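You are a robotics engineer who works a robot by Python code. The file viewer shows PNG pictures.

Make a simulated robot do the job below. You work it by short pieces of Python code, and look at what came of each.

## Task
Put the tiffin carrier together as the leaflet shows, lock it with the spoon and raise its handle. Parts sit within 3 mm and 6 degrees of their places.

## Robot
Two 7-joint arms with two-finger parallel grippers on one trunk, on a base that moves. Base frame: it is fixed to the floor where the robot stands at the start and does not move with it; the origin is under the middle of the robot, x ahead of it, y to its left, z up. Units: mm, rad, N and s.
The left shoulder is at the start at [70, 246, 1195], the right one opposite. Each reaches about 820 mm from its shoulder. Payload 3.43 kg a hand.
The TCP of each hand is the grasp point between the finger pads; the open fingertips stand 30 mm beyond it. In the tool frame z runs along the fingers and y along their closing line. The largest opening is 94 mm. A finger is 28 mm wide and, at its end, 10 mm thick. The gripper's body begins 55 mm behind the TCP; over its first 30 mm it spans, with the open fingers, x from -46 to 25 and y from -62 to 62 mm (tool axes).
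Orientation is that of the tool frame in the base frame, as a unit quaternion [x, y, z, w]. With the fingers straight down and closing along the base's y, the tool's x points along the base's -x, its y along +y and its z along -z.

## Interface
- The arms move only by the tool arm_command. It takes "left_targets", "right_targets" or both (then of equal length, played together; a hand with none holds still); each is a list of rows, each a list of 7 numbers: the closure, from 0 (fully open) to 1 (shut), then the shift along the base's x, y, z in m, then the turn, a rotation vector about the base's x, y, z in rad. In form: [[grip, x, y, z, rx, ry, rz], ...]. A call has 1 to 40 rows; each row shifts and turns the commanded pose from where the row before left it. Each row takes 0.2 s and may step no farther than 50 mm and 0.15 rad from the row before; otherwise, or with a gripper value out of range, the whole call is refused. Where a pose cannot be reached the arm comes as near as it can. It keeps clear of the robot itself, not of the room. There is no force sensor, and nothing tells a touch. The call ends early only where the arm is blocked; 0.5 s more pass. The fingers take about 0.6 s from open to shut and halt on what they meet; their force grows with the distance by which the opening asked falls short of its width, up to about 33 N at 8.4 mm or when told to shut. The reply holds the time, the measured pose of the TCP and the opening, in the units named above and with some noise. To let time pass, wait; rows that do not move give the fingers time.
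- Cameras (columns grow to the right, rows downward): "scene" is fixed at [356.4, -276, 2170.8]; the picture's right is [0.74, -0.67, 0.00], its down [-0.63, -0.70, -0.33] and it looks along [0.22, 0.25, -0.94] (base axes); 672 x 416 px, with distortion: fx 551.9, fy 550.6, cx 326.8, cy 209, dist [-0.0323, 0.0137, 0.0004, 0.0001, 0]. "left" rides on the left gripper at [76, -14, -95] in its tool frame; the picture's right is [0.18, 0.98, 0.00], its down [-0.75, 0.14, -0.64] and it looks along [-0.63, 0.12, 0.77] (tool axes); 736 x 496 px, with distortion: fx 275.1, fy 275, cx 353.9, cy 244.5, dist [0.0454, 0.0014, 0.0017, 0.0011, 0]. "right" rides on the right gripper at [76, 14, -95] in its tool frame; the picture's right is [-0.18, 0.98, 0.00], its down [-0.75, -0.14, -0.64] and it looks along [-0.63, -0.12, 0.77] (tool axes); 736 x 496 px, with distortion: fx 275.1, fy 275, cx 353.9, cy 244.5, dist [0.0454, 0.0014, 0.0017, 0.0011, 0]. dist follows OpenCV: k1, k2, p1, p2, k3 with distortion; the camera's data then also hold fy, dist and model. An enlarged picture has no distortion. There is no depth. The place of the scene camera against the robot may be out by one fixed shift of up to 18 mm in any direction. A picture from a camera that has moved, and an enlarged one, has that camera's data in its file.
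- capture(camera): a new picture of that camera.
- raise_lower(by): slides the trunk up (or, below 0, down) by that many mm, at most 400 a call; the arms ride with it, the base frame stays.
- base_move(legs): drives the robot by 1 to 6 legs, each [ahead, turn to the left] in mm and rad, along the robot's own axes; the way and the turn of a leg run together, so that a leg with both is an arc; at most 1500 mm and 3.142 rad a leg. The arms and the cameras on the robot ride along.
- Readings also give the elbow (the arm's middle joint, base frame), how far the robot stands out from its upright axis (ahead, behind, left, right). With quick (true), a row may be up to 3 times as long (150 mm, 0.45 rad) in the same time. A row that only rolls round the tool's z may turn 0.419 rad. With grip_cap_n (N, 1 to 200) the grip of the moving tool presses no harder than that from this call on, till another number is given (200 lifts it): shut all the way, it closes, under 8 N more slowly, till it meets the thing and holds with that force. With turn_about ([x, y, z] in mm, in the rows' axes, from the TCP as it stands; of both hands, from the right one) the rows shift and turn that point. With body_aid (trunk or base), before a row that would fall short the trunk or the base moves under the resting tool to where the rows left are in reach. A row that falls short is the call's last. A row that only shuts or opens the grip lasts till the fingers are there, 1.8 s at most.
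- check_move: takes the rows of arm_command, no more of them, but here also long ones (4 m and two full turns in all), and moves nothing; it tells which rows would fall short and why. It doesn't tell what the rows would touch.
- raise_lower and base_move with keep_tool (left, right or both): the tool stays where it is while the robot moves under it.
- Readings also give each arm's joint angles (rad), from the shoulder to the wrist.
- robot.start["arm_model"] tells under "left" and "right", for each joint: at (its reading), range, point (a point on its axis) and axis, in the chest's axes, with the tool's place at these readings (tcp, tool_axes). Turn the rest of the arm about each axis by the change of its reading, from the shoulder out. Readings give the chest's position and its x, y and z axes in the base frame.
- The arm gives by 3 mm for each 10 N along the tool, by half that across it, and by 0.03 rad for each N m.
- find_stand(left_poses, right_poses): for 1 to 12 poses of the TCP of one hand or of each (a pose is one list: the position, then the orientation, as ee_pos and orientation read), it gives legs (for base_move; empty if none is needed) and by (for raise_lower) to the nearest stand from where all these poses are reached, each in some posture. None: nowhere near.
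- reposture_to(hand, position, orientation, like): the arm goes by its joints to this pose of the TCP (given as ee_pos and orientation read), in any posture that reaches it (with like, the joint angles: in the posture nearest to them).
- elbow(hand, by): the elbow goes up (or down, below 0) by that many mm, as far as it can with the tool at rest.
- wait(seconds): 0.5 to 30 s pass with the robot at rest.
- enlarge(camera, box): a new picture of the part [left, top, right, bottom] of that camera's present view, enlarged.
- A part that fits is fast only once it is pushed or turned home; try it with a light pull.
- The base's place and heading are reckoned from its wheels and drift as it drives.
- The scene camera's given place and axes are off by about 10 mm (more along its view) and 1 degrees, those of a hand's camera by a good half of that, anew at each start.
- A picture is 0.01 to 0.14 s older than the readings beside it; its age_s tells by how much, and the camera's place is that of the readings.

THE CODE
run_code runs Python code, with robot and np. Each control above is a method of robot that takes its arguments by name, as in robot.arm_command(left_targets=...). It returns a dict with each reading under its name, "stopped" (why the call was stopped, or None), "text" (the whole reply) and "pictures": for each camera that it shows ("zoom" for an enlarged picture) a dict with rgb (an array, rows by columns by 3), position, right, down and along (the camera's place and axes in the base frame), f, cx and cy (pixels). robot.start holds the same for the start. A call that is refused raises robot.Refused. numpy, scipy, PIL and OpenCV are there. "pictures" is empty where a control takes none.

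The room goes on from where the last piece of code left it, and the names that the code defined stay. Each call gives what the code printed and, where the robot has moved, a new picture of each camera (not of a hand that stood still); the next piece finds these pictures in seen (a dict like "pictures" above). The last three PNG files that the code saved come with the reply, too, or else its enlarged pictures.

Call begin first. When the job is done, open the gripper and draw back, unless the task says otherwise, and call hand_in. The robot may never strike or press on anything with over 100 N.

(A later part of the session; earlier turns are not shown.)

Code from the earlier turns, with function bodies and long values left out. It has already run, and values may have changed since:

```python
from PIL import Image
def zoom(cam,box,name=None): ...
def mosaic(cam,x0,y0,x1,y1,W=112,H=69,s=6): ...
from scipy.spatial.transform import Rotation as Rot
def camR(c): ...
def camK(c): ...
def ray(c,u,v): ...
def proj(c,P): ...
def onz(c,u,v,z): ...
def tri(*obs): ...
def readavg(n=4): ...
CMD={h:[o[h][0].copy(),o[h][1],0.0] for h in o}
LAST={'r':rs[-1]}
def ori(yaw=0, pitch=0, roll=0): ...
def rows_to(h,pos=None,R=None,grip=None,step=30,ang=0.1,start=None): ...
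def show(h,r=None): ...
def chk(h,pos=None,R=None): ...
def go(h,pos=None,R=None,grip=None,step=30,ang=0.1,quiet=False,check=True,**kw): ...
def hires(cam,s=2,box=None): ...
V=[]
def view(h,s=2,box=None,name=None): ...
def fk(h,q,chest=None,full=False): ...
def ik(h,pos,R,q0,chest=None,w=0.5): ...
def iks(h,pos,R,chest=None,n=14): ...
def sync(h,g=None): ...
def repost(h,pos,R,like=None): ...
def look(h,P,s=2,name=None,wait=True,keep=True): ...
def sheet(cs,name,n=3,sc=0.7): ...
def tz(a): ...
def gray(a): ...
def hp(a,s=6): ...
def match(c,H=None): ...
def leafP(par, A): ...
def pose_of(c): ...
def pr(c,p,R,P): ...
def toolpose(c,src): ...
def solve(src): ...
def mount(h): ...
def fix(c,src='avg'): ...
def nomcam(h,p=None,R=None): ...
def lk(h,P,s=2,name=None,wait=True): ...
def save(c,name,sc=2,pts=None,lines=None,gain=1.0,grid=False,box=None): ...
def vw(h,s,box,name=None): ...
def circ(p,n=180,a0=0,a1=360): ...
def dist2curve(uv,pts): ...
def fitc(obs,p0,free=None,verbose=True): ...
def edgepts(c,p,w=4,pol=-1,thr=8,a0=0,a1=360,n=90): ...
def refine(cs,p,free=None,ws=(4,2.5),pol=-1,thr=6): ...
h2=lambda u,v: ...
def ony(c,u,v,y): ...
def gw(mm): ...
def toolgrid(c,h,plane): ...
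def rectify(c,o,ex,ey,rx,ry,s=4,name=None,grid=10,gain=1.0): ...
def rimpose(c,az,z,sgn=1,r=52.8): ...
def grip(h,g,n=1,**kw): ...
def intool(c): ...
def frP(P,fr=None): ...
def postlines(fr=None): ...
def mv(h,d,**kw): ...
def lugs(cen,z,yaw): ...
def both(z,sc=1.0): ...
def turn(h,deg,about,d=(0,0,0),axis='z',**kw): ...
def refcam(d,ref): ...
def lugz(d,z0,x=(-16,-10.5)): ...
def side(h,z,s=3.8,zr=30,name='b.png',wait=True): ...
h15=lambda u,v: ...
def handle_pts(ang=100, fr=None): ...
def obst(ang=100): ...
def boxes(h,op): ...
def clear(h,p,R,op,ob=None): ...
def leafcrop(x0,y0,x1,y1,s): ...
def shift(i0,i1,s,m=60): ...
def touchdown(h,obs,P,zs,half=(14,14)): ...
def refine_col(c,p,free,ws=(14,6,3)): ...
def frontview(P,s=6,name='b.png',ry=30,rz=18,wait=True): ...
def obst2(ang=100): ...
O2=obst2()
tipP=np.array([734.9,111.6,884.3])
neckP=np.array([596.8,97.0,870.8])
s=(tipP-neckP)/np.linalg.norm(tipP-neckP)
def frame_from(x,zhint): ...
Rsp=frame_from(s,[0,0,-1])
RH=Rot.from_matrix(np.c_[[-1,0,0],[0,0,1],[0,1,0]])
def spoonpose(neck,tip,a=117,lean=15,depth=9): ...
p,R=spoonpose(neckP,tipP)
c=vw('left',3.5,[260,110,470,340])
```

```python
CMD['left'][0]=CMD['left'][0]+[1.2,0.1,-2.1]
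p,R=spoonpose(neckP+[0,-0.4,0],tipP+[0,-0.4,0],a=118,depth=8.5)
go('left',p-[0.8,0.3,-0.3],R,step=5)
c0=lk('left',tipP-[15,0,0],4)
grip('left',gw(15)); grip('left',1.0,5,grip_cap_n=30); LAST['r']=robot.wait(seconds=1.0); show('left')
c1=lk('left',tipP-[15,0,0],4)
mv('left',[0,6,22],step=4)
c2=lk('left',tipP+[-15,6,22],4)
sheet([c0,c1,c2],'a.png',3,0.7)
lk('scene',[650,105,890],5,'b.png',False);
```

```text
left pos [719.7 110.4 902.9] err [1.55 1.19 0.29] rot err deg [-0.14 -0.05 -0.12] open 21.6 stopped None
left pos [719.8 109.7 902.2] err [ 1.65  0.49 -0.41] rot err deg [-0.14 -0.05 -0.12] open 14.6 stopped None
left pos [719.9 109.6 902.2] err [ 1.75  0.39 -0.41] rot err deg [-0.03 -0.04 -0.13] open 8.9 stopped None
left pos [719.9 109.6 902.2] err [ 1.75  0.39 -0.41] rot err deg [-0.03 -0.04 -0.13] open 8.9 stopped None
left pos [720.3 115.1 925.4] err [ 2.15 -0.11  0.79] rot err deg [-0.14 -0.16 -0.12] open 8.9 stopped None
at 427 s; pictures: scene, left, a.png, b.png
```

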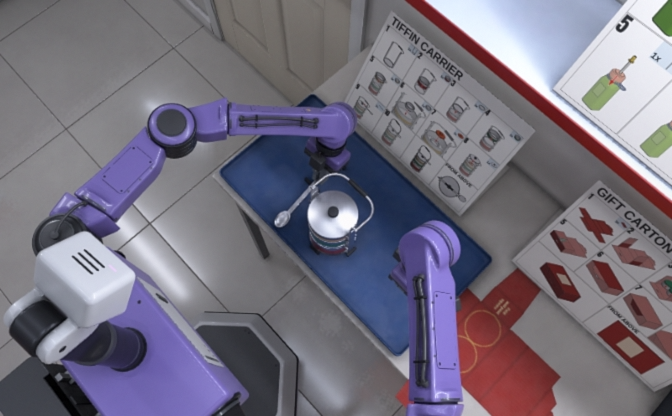

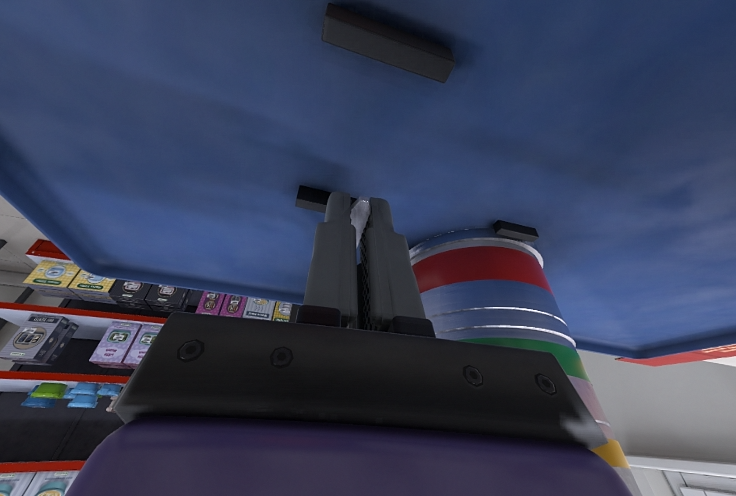

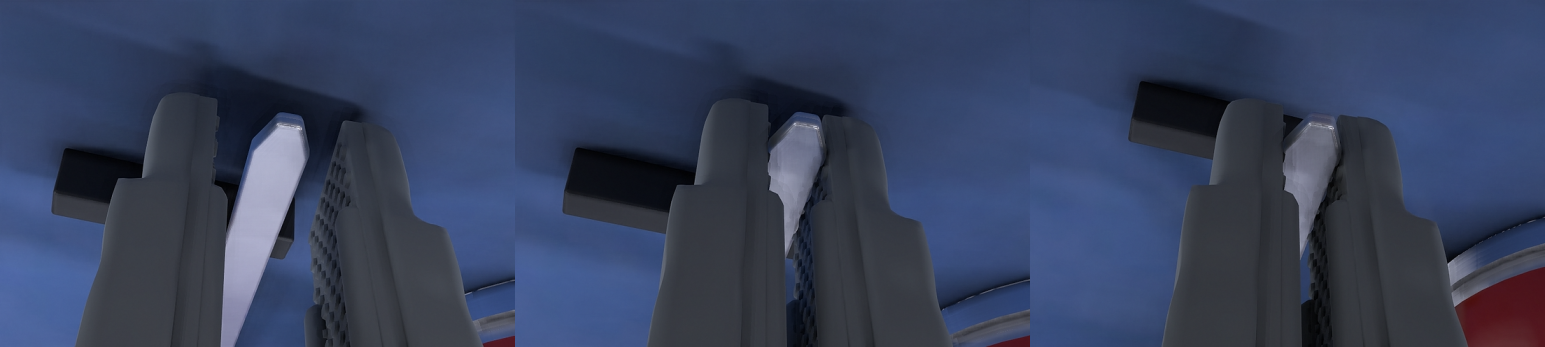

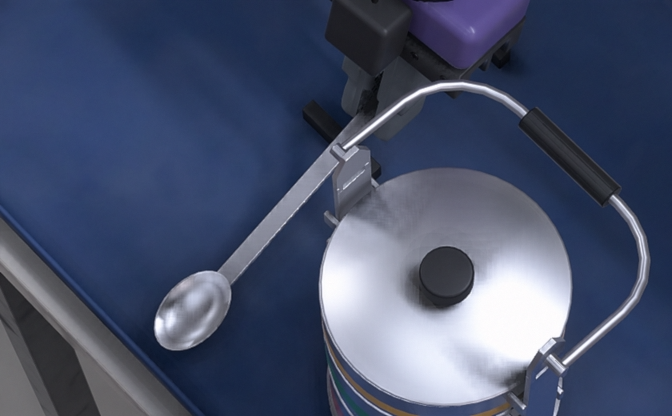

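```python
pt,Rt=c1['T']
SPL=dict(neck=Rt.inv().apply(neckP-pt),R=Rt.inv()*frame_from(s,[0,0,1]))
SPL['neck'][1]=0; print(SPL['neck'],SPL['R'].as_euler('xyz',degrees=True))
def left_for(neck,Rs): 
    R=Rs*SPL['R'].inv(); return np.array(neck,float)-R.apply(SPL['neck']),R
RS=frame_from(np.array([0,1.,0]),[0,0,1])
go('right',[640,-340,1130],ori(90,45),grip=gw(36),quiet=True)
go('right',[640,-330,1120],RH); print(LAST['r']['right_joint angles'])
mv('left',[0,60,50],step=12,quiet=True)
mv('left',[-20,30,195],step=20,quiet=True)
p,R=left_for([640,-205,1120],RS); print(p)
go('left',[660,150,1170],R,step=20,ang=0.06,quiet=True)
go('left',p+[0,0,20],R,step=20,quiet=True); go('left',p,R,step=10)
H1=vw('right',4,[250,120,480,290],'a.png')
lk('scene',[640,-200,1120],4,'b.png',False);
```

```text
[-111.      0.     61.65] [179.99  20.55  -0.11]
right pos [ 640.1 -328.4 1119.9] err [ 0.1  1.6 -0.1] rot err deg [-0.08  0.16 -0.16] open 35.8 stopped None
[1.859, 1.29, 1.014, 1.417, 0.705, -1.791, 0.295]
[ 640.21  -79.42 1138.76]
left pos [ 642.4  -78.5 1138.9] err [2.19 0.92 0.14] rot err deg [0.28 0.09 0.  ] open 8.9 stopped None
at 448 s; pictures: scene, right, left, a.png, b.png
```

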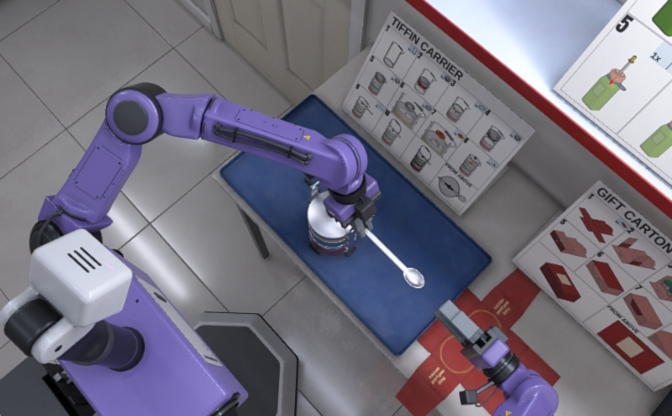

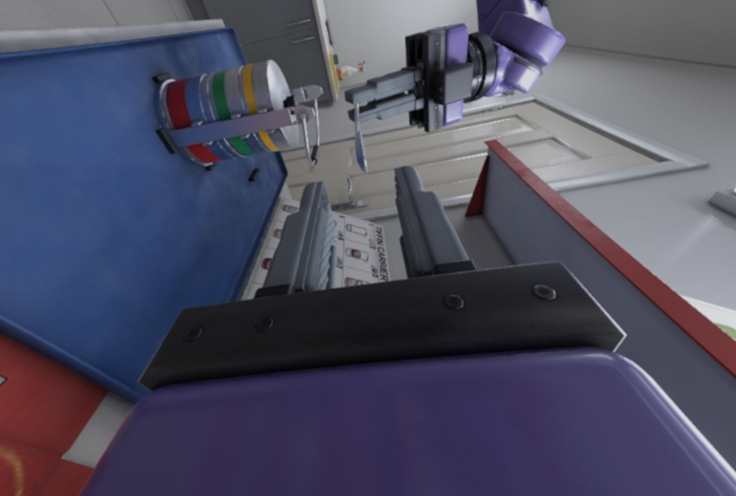

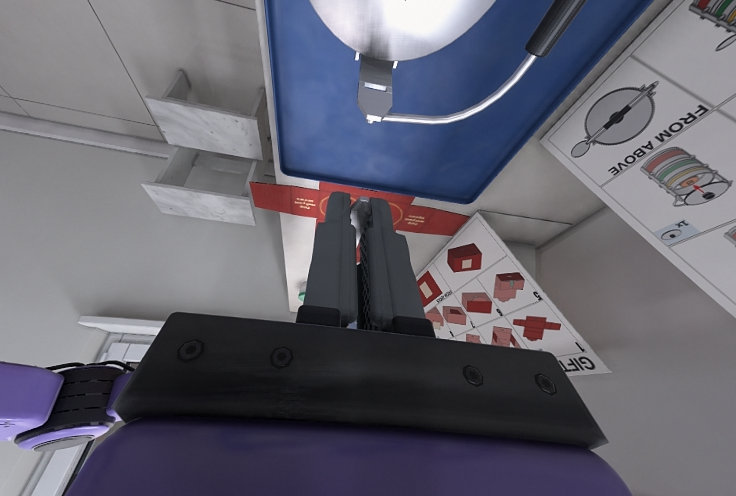

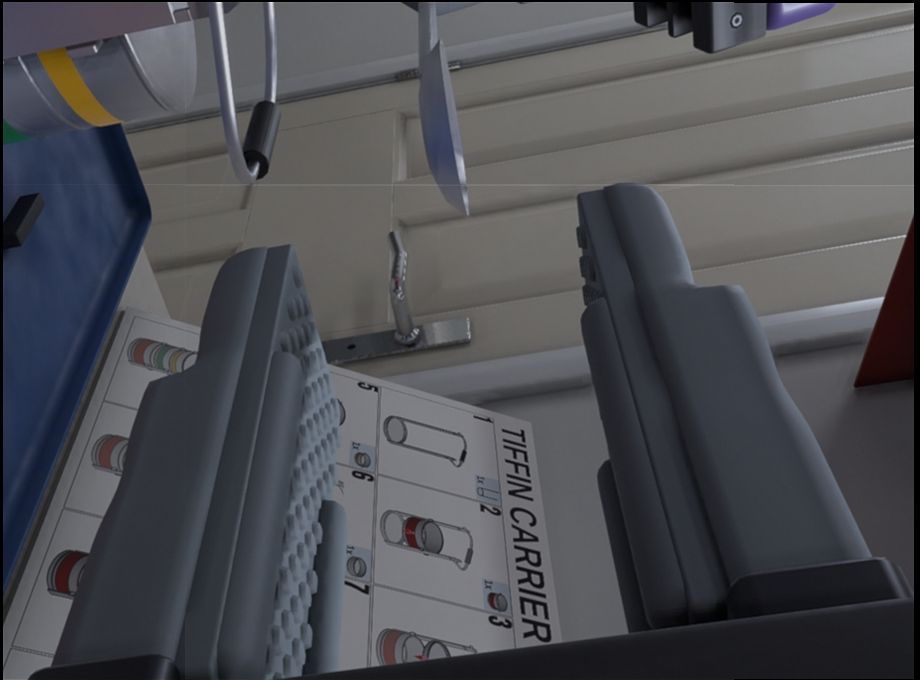

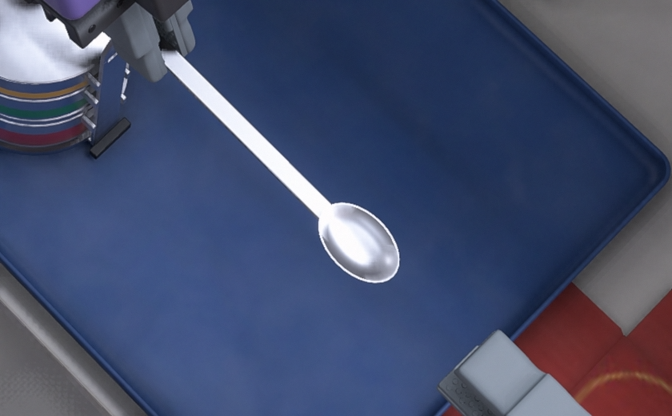

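```python
NK=np.array([641.5,-204.5,1120])
H1=vw('right',5,[310,80,420,190])
i1=rectify(H1,NK,[0,1,0],[0,0,-1],(-60,140),(-20,20),7.5,None,5,1.3)
Rtop=RH*Rot.from_euler('z',70,degrees=True); print(Rtop.apply([1,0,0]))
go('right',[640,-315,1120],Rtop)
H2=vw('right',5,[300,70,440,200])
i2=rectify(H2,NK,[0,1,0],[1,0,0],(-60,140),(-25,25),7.5,None,5,1.3)
Image.fromarray(np.vstack([i1,i2])).save('a.png')
save(H1,'b.png',2,gain=1.4)
```

```text
[-0.34  0.    0.94]
right pos [ 641.3 -312.9 1119.1] err [ 1.3  2.1 -0.9] rot err deg [ 0.11 -0.1  -0.27] open 35.8 stopped None
at 452 s; pictures: scene, right, a.png, b.png
```

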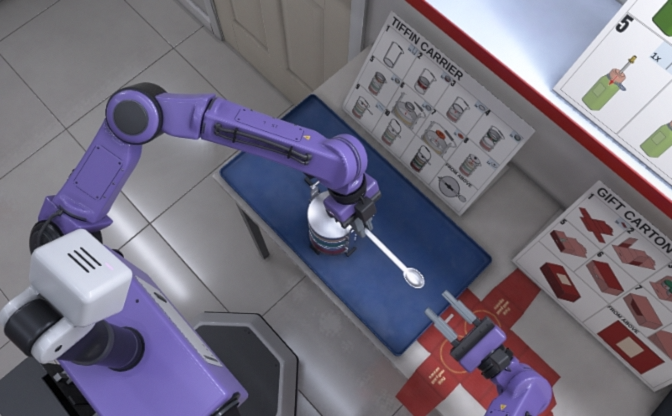

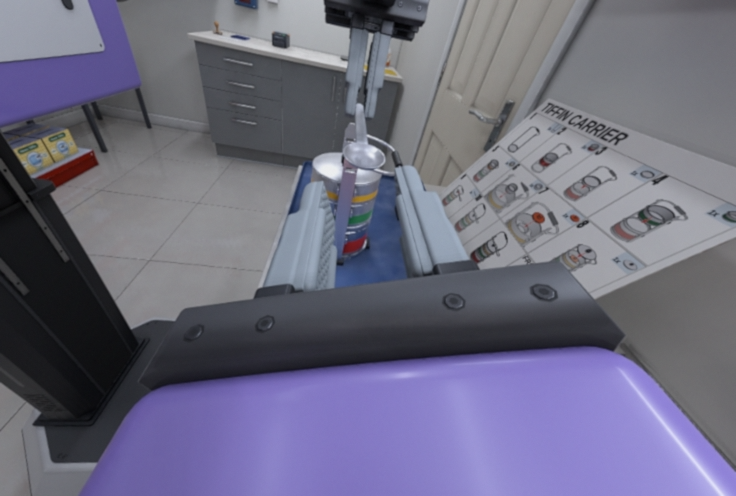

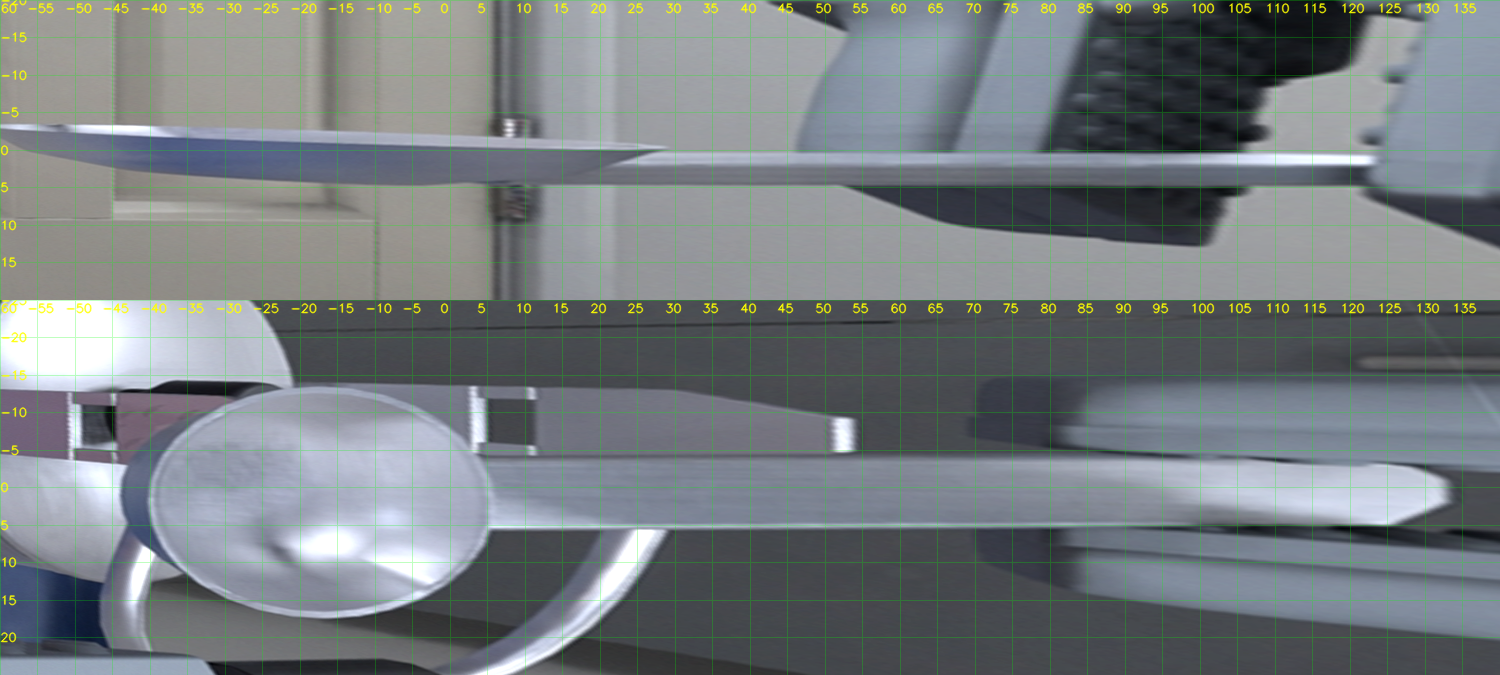

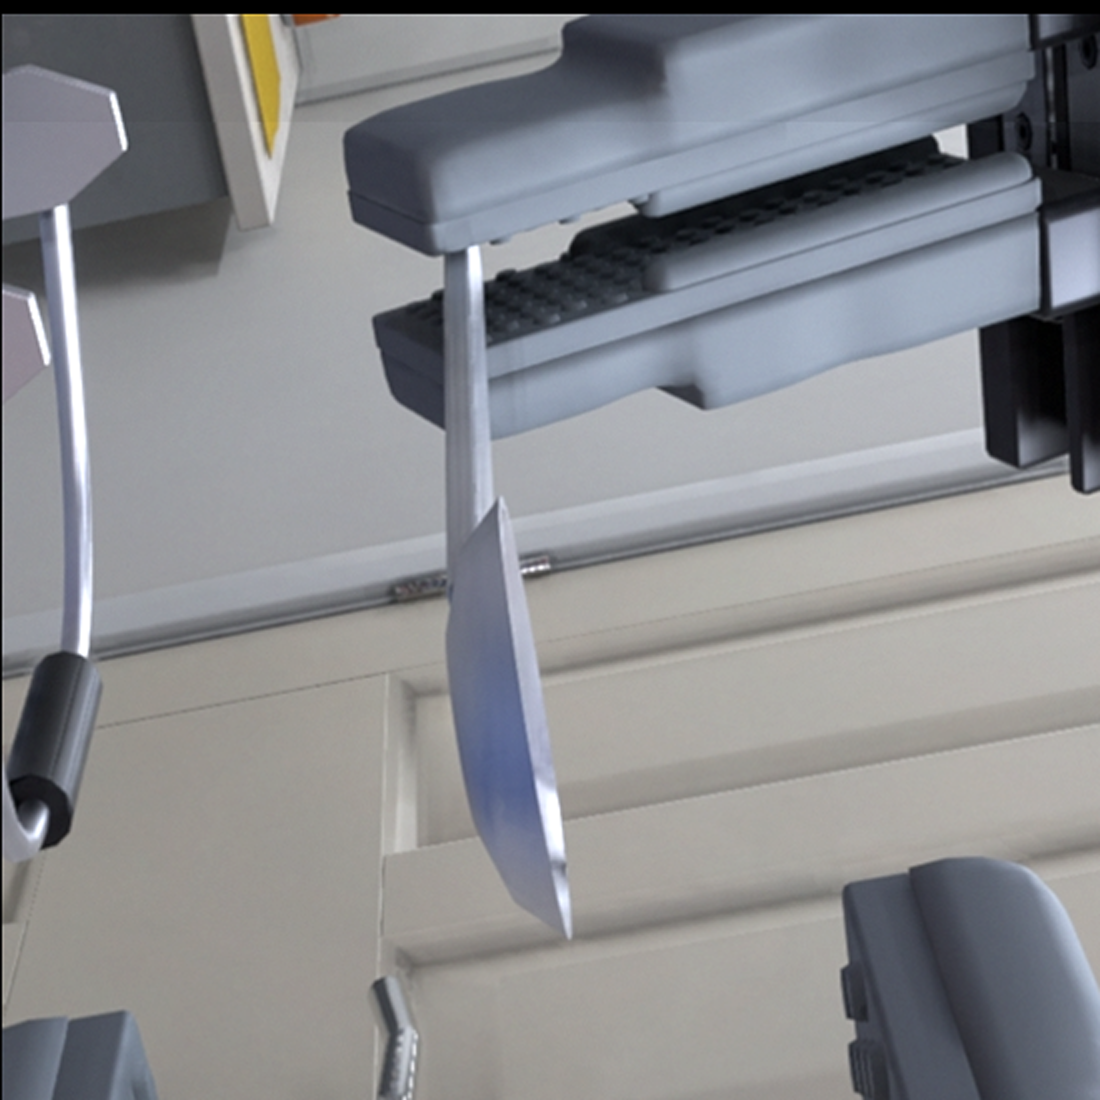

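```python
go('right',[642,-315,1118.5],RH)
go('right',[642,-246.3,1118.5],step=10)
grip('right',gw(16),2)
H3=vw('right',5,[310,90,420,250]); T=H3['T'][0]; print(T)
save(H3,'a.png',1.5,gain=1.4)
lk('scene',[640,-220,1120],6,'b.png',False);
```

```text
right pos [ 641.9 -313.  1117.9] err [-0.1  2.  -0.6] rot err deg [ 0.   -0.16 -0.16] open 35.8 stopped None
right pos [ 643.1 -244.4 1119.1] err [1.1 1.9 0.6] rot err deg [-0.08 -0.08 -0.08] open 35.8 stopped None
right pos [ 642.7 -244.4 1119.5] err [0.7 1.9 1. ] rot err deg [ 0.   -0.08 -0.08] open 15.4 stopped None
[ 642.1  -244.73 1118.65]
at 459 s; pictures: scene, right, a.png, b.png
```

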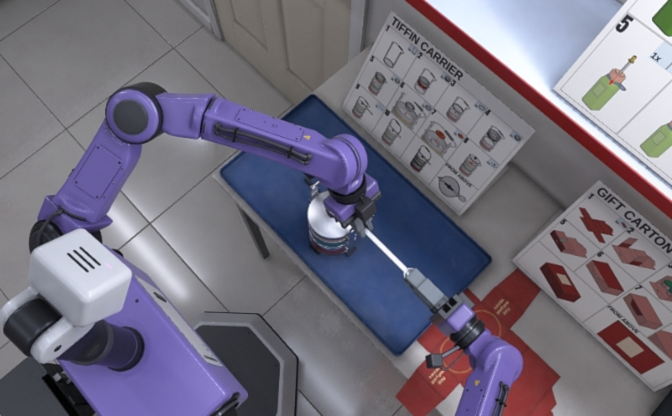

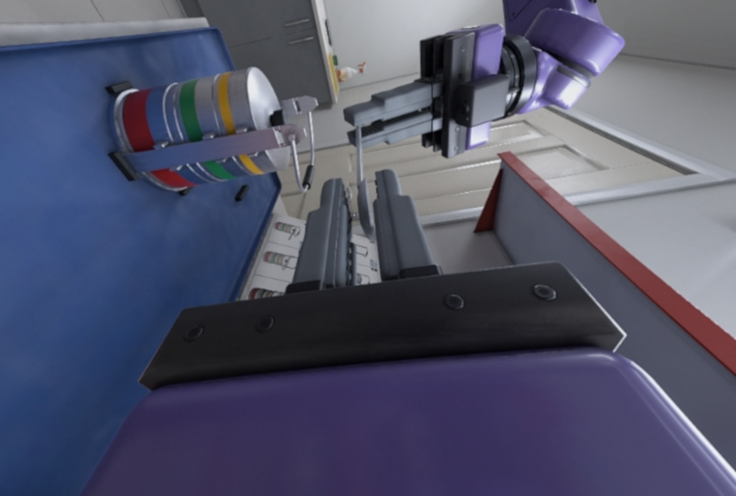

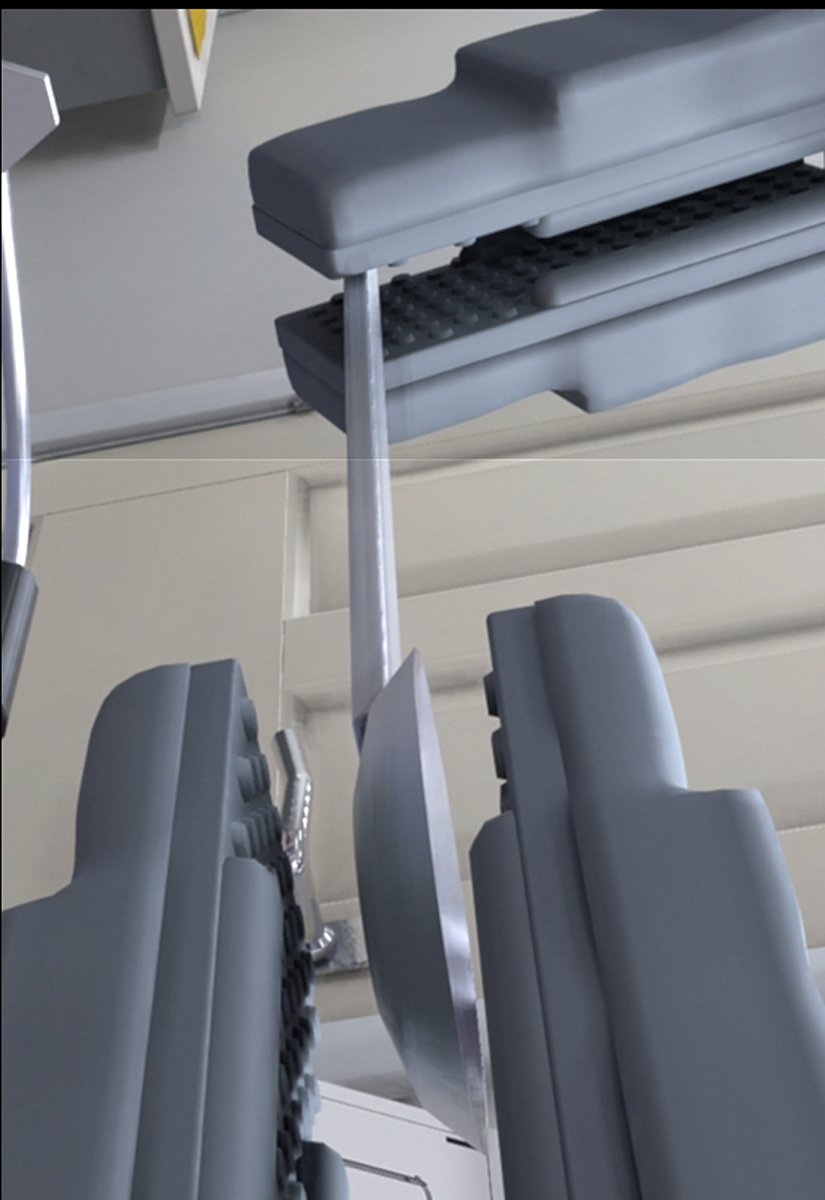

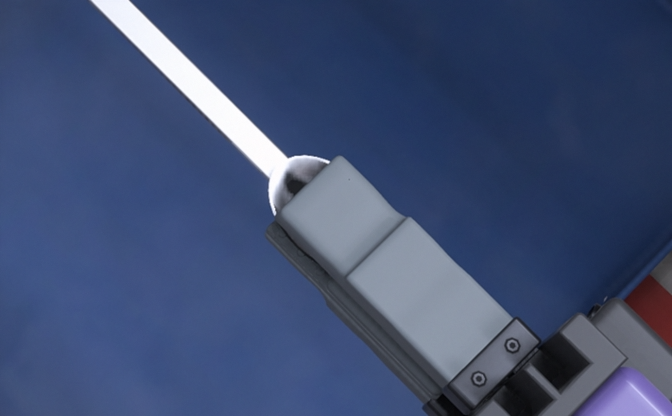

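```python
mv('right',[0,-1.3,0])
grip('right',1.0,5,grip_cap_n=200); LAST['r']=robot.wait(seconds=1.2); show('right'); show('left')
H4=vw('right',5,[310,90,420,250])
assert 2<LAST['r']['right_opening']<9
Image.fromarray(np.hstack([save(H3,None,1.3,gain=1.4),save(H4,None,1.3,gain=1.4)])).save('a.png')
```

```text
right pos [ 642.  -244.6 1119.3] err [0.  3.  0.8] rot err deg [ 0.   -0.08 -0.08] open 15.4 stopped None
right pos [ 641.9 -244.3 1119. ] err [-0.1  3.3  0.5] rot err deg [-0.65 -0.16 -0.16] open 6.0 stopped None
right pos [ 641.9 -244.3 1119. ] err [-0.1  3.3  0.5] rot err deg [-0.65 -0.16 -0.16] open 6.0 stopped None
left pos [ 642.1  -78.9 1139.2] err [1.89 0.52 0.44] rot err deg [ 0.35  0.16 -0.09] open 8.9 stopped None
at 463 s; pictures: scene, right, a.png
```

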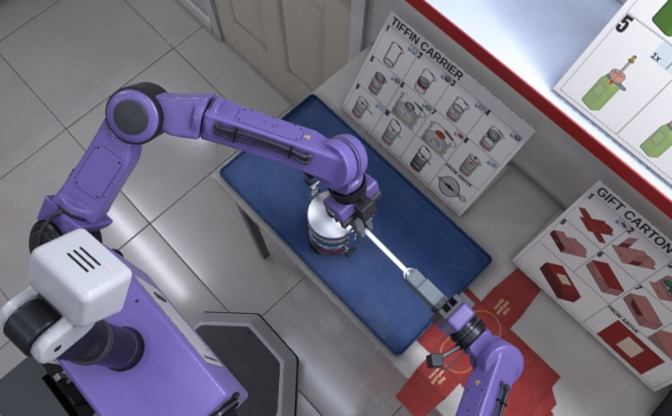

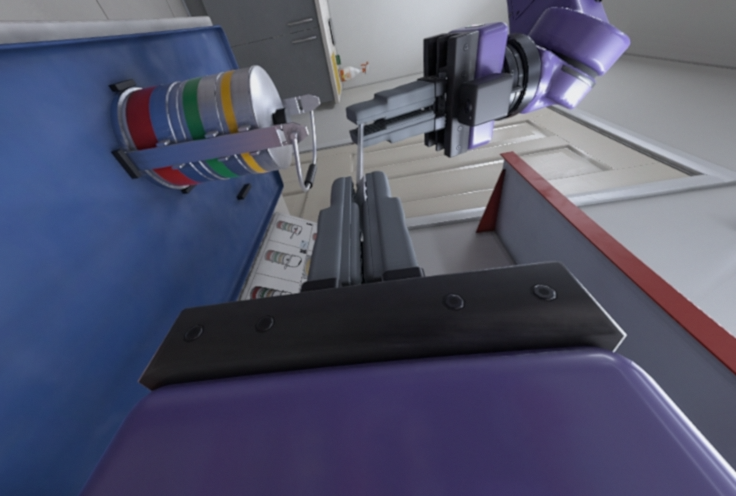

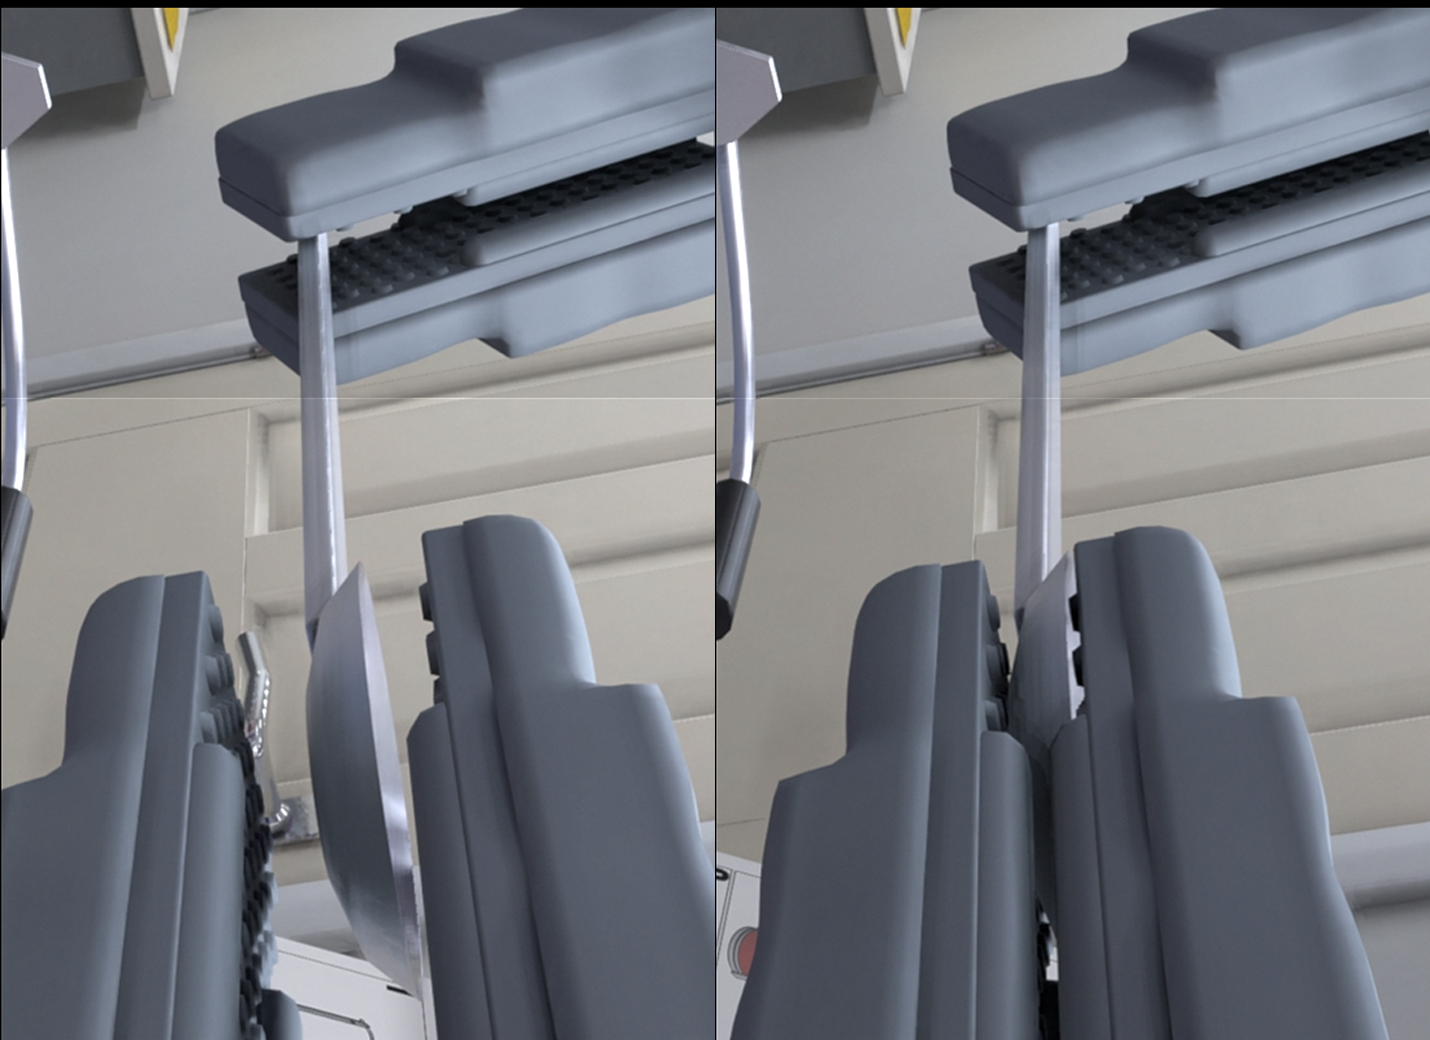

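```python
grip('left',gw(34),4)
mv('left',[0,25,50],step=10); show('right')
go('left',[657,-150,1200],ori(-90,0),grip=0)
H5=vw('right',5,[310,90,420,250]); T,TR=H5['T']
L5=vw('left',3.5,[280,40,450,310])
i1=rectify(H5,T,[0,1,0],[0,0,-1],(20,200),(-25,10),8,None,5,1.3)
i2=rectify(L5,T+[0,0,5],[0,1,0],[1,0,0],(20,200),(-25,25),8,None,5,1.0)
Image.fromarray(np.vstack([i1,i2])).save('a.png'); save(H5,'b.png',1.5,gain=1.4); save(L5,'c.png',1.3); print(T)
```

```text
left pos [ 642.9  -78.2 1139.4] err [2.69 1.22 0.64] rot err deg [ 0.43  0.08 -0.08] open 33.8 stopped None
left pos [ 642.3  -52.8 1188.5] err [ 2.09  1.62 -0.26] rot err deg [ 0.27  0.08 -0.08] open 33.8 stopped None
right pos [ 641.7 -244.2 1119.4] err [-0.3  3.4  0.9] rot err deg [-0.08 -0.24 -0.08] open 5.6 stopped None
Traceback (most recent call last):
  File "code82", line 3, in <module>
    go('left',[657,-150,1200],ori(-90,0),grip=0)
    ~~^^^^^^^^^^^^^^^^^^^^^^^^^^^^^^^^^^^^^^^^^^
  File "code8", line 6, in go
    if not t.startswith('every row'): raise Exception('check: '+t)
                                      ^^^^^^^^^^^^^^^^^^^^^^^^^^^^
Exception: check: left hand would fall short: row 3 (row 3: the arm would meet the robot's body; short by 17.0 mm and 0.07 rad; no clear posture reaches the last pose from here; it does with the base 100.0 mm ahead and 0.0 to the left; it does with the tool turned by [-0.192, -0.192, 0.0] rad about the base axes; with body_aid the robot looks for a place from which the rows are in reach)
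at 466 s; pictures: scene, left
```

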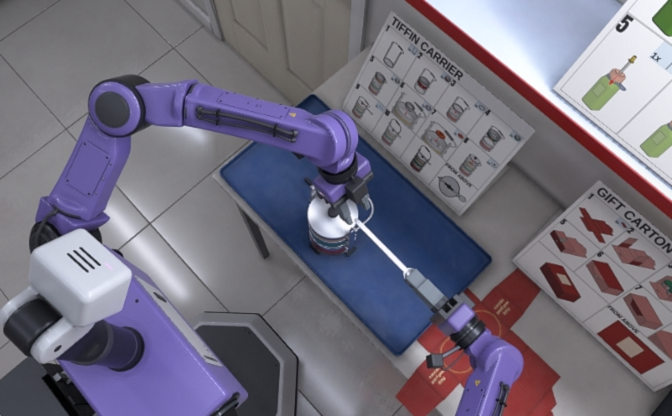

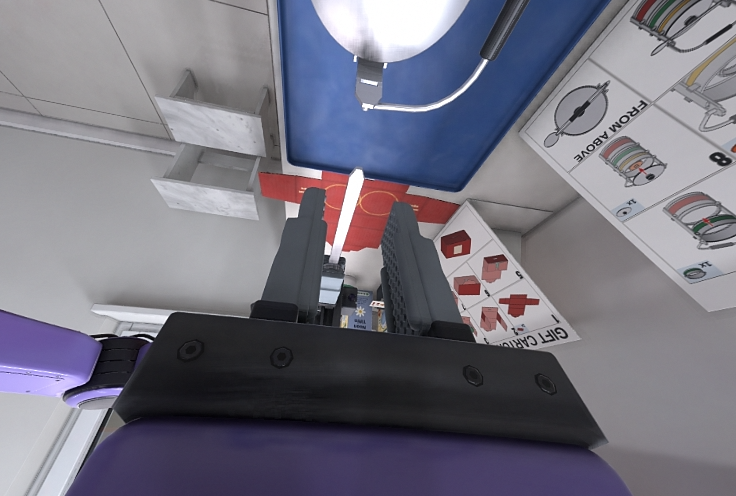

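```python
go('left',[657,-90,1190],ori(-90,10),grip=0)
H5=vw('right',5,[310,90,420,250]); T,TR=H5['T']
L5=vw('left',3.5,[280,40,450,310])
i1=rectify(H5,T,[0,1,0],[0,0,-1],(20,200),(-25,10),8,None,5,1.3)
i2=rectify(L5,T+[0,0,5],[0,1,0],[1,0,0],(20,200),(-25,25),8,None,5,1.0)
Image.fromarray(np.vstack([i1,i2])).save('a.png'); save(H5,'b.png',1.5,gain=1.4); save(L5,'c.png',1.3); print(T)
```

```text
left pos [ 658.5  -89.  1190.3] err [1.5 1.  0.3] rot err deg [ 0.1  -0.01 -0.08] open 93.4 stopped None
[ 642.01 -245.57 1118.46]
at 469 s; pictures: scene, left, a.png, b.png, c.png
```

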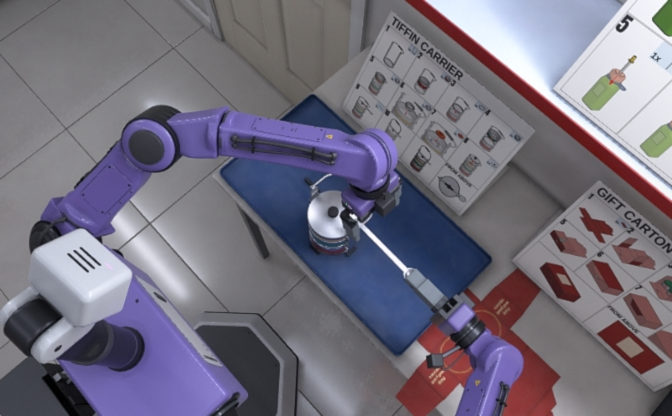

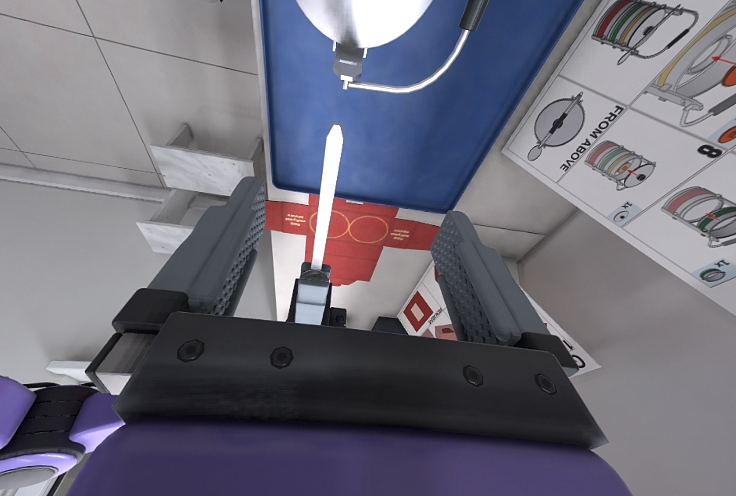

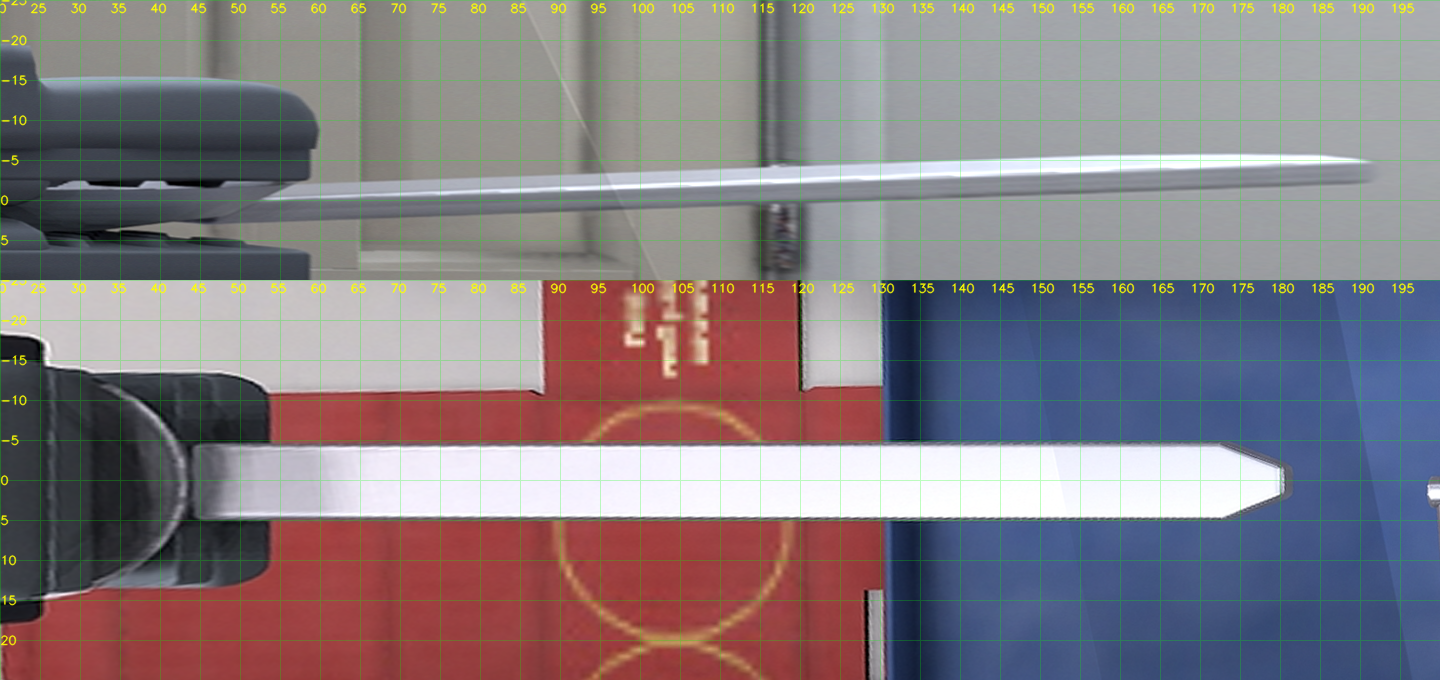

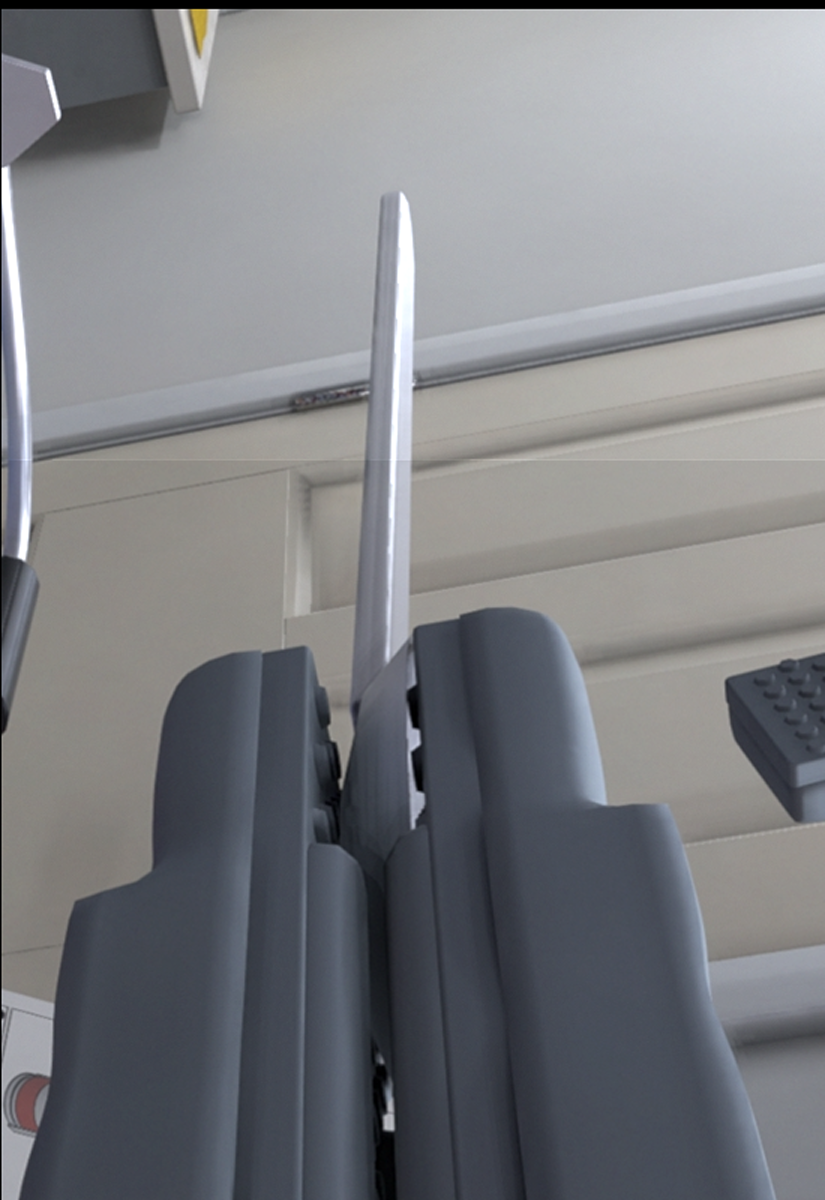

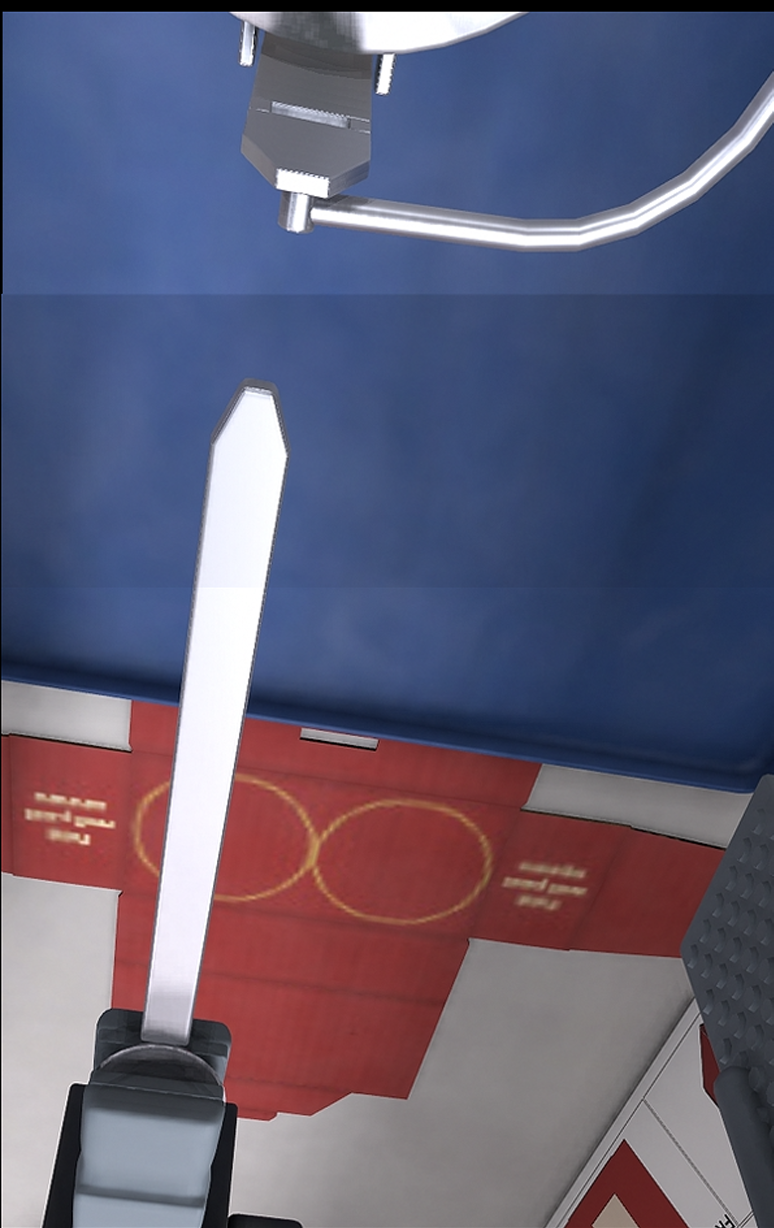

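```python
CMD['right'][0]=CMD['right'][0]+[0,1.3,0]
TIP=np.array([0.1,180.5,4.1])   # in base-aligned axes at RH
RI=Rot.from_euler('z',0.6,degrees=True)*Rot.from_euler('x',-2.2,degrees=True)
def tcp_for(ytip,dx=0,dz=0): return frP([dx,ytip,1036.8+dz])-RI.apply(TIP)
go('left',[660,20,1165],ori(-90,0))
go('right',tcp_for(-100)+[0,0,80],RI*RH,step=10,quiet=True)
go('right',tcp_for(-100),step=12,quiet=True)
go('right',tcp_for(-73),step=6)
def spoonlook(ys,yr=(-110,70)):
    c=lk('right',frP([0,ys,1037]),6)
    d=vw('left',4,[290,60,420,240])
    i2=rectify(d,frP([0,0,1038.5]),frP([0,1,0])-frP([0,0,0]),frP([1,0,0])-frP([0,0,0]),yr,(-20,20),8,'a.png',5,1.0)
    return c,d
c,d=spoonlook(-65); save(c,'b.png',2,gain=1.4,lines=[frP([[-6.5,-61,1034],[-6.5,-61,1039.6],[6.5,-61,1039.6],[6.5,-61,1034],[-6.5,-61,1034]])])
```

```text
left pos [ 662.1   22.5 1164.7] err [ 2.1  2.5 -0.3] rot err deg [ 0.16 -0.16 -0.16] open 93.4 stopped None
right pos [ 646.1 -253.5 1041.1] err [0.01 2.51 1.47] rot err deg [ 0.09 -0.15  0.21] open 5.6 stopped None
at 476 s; pictures: scene, right, left, a.png, b.png
```

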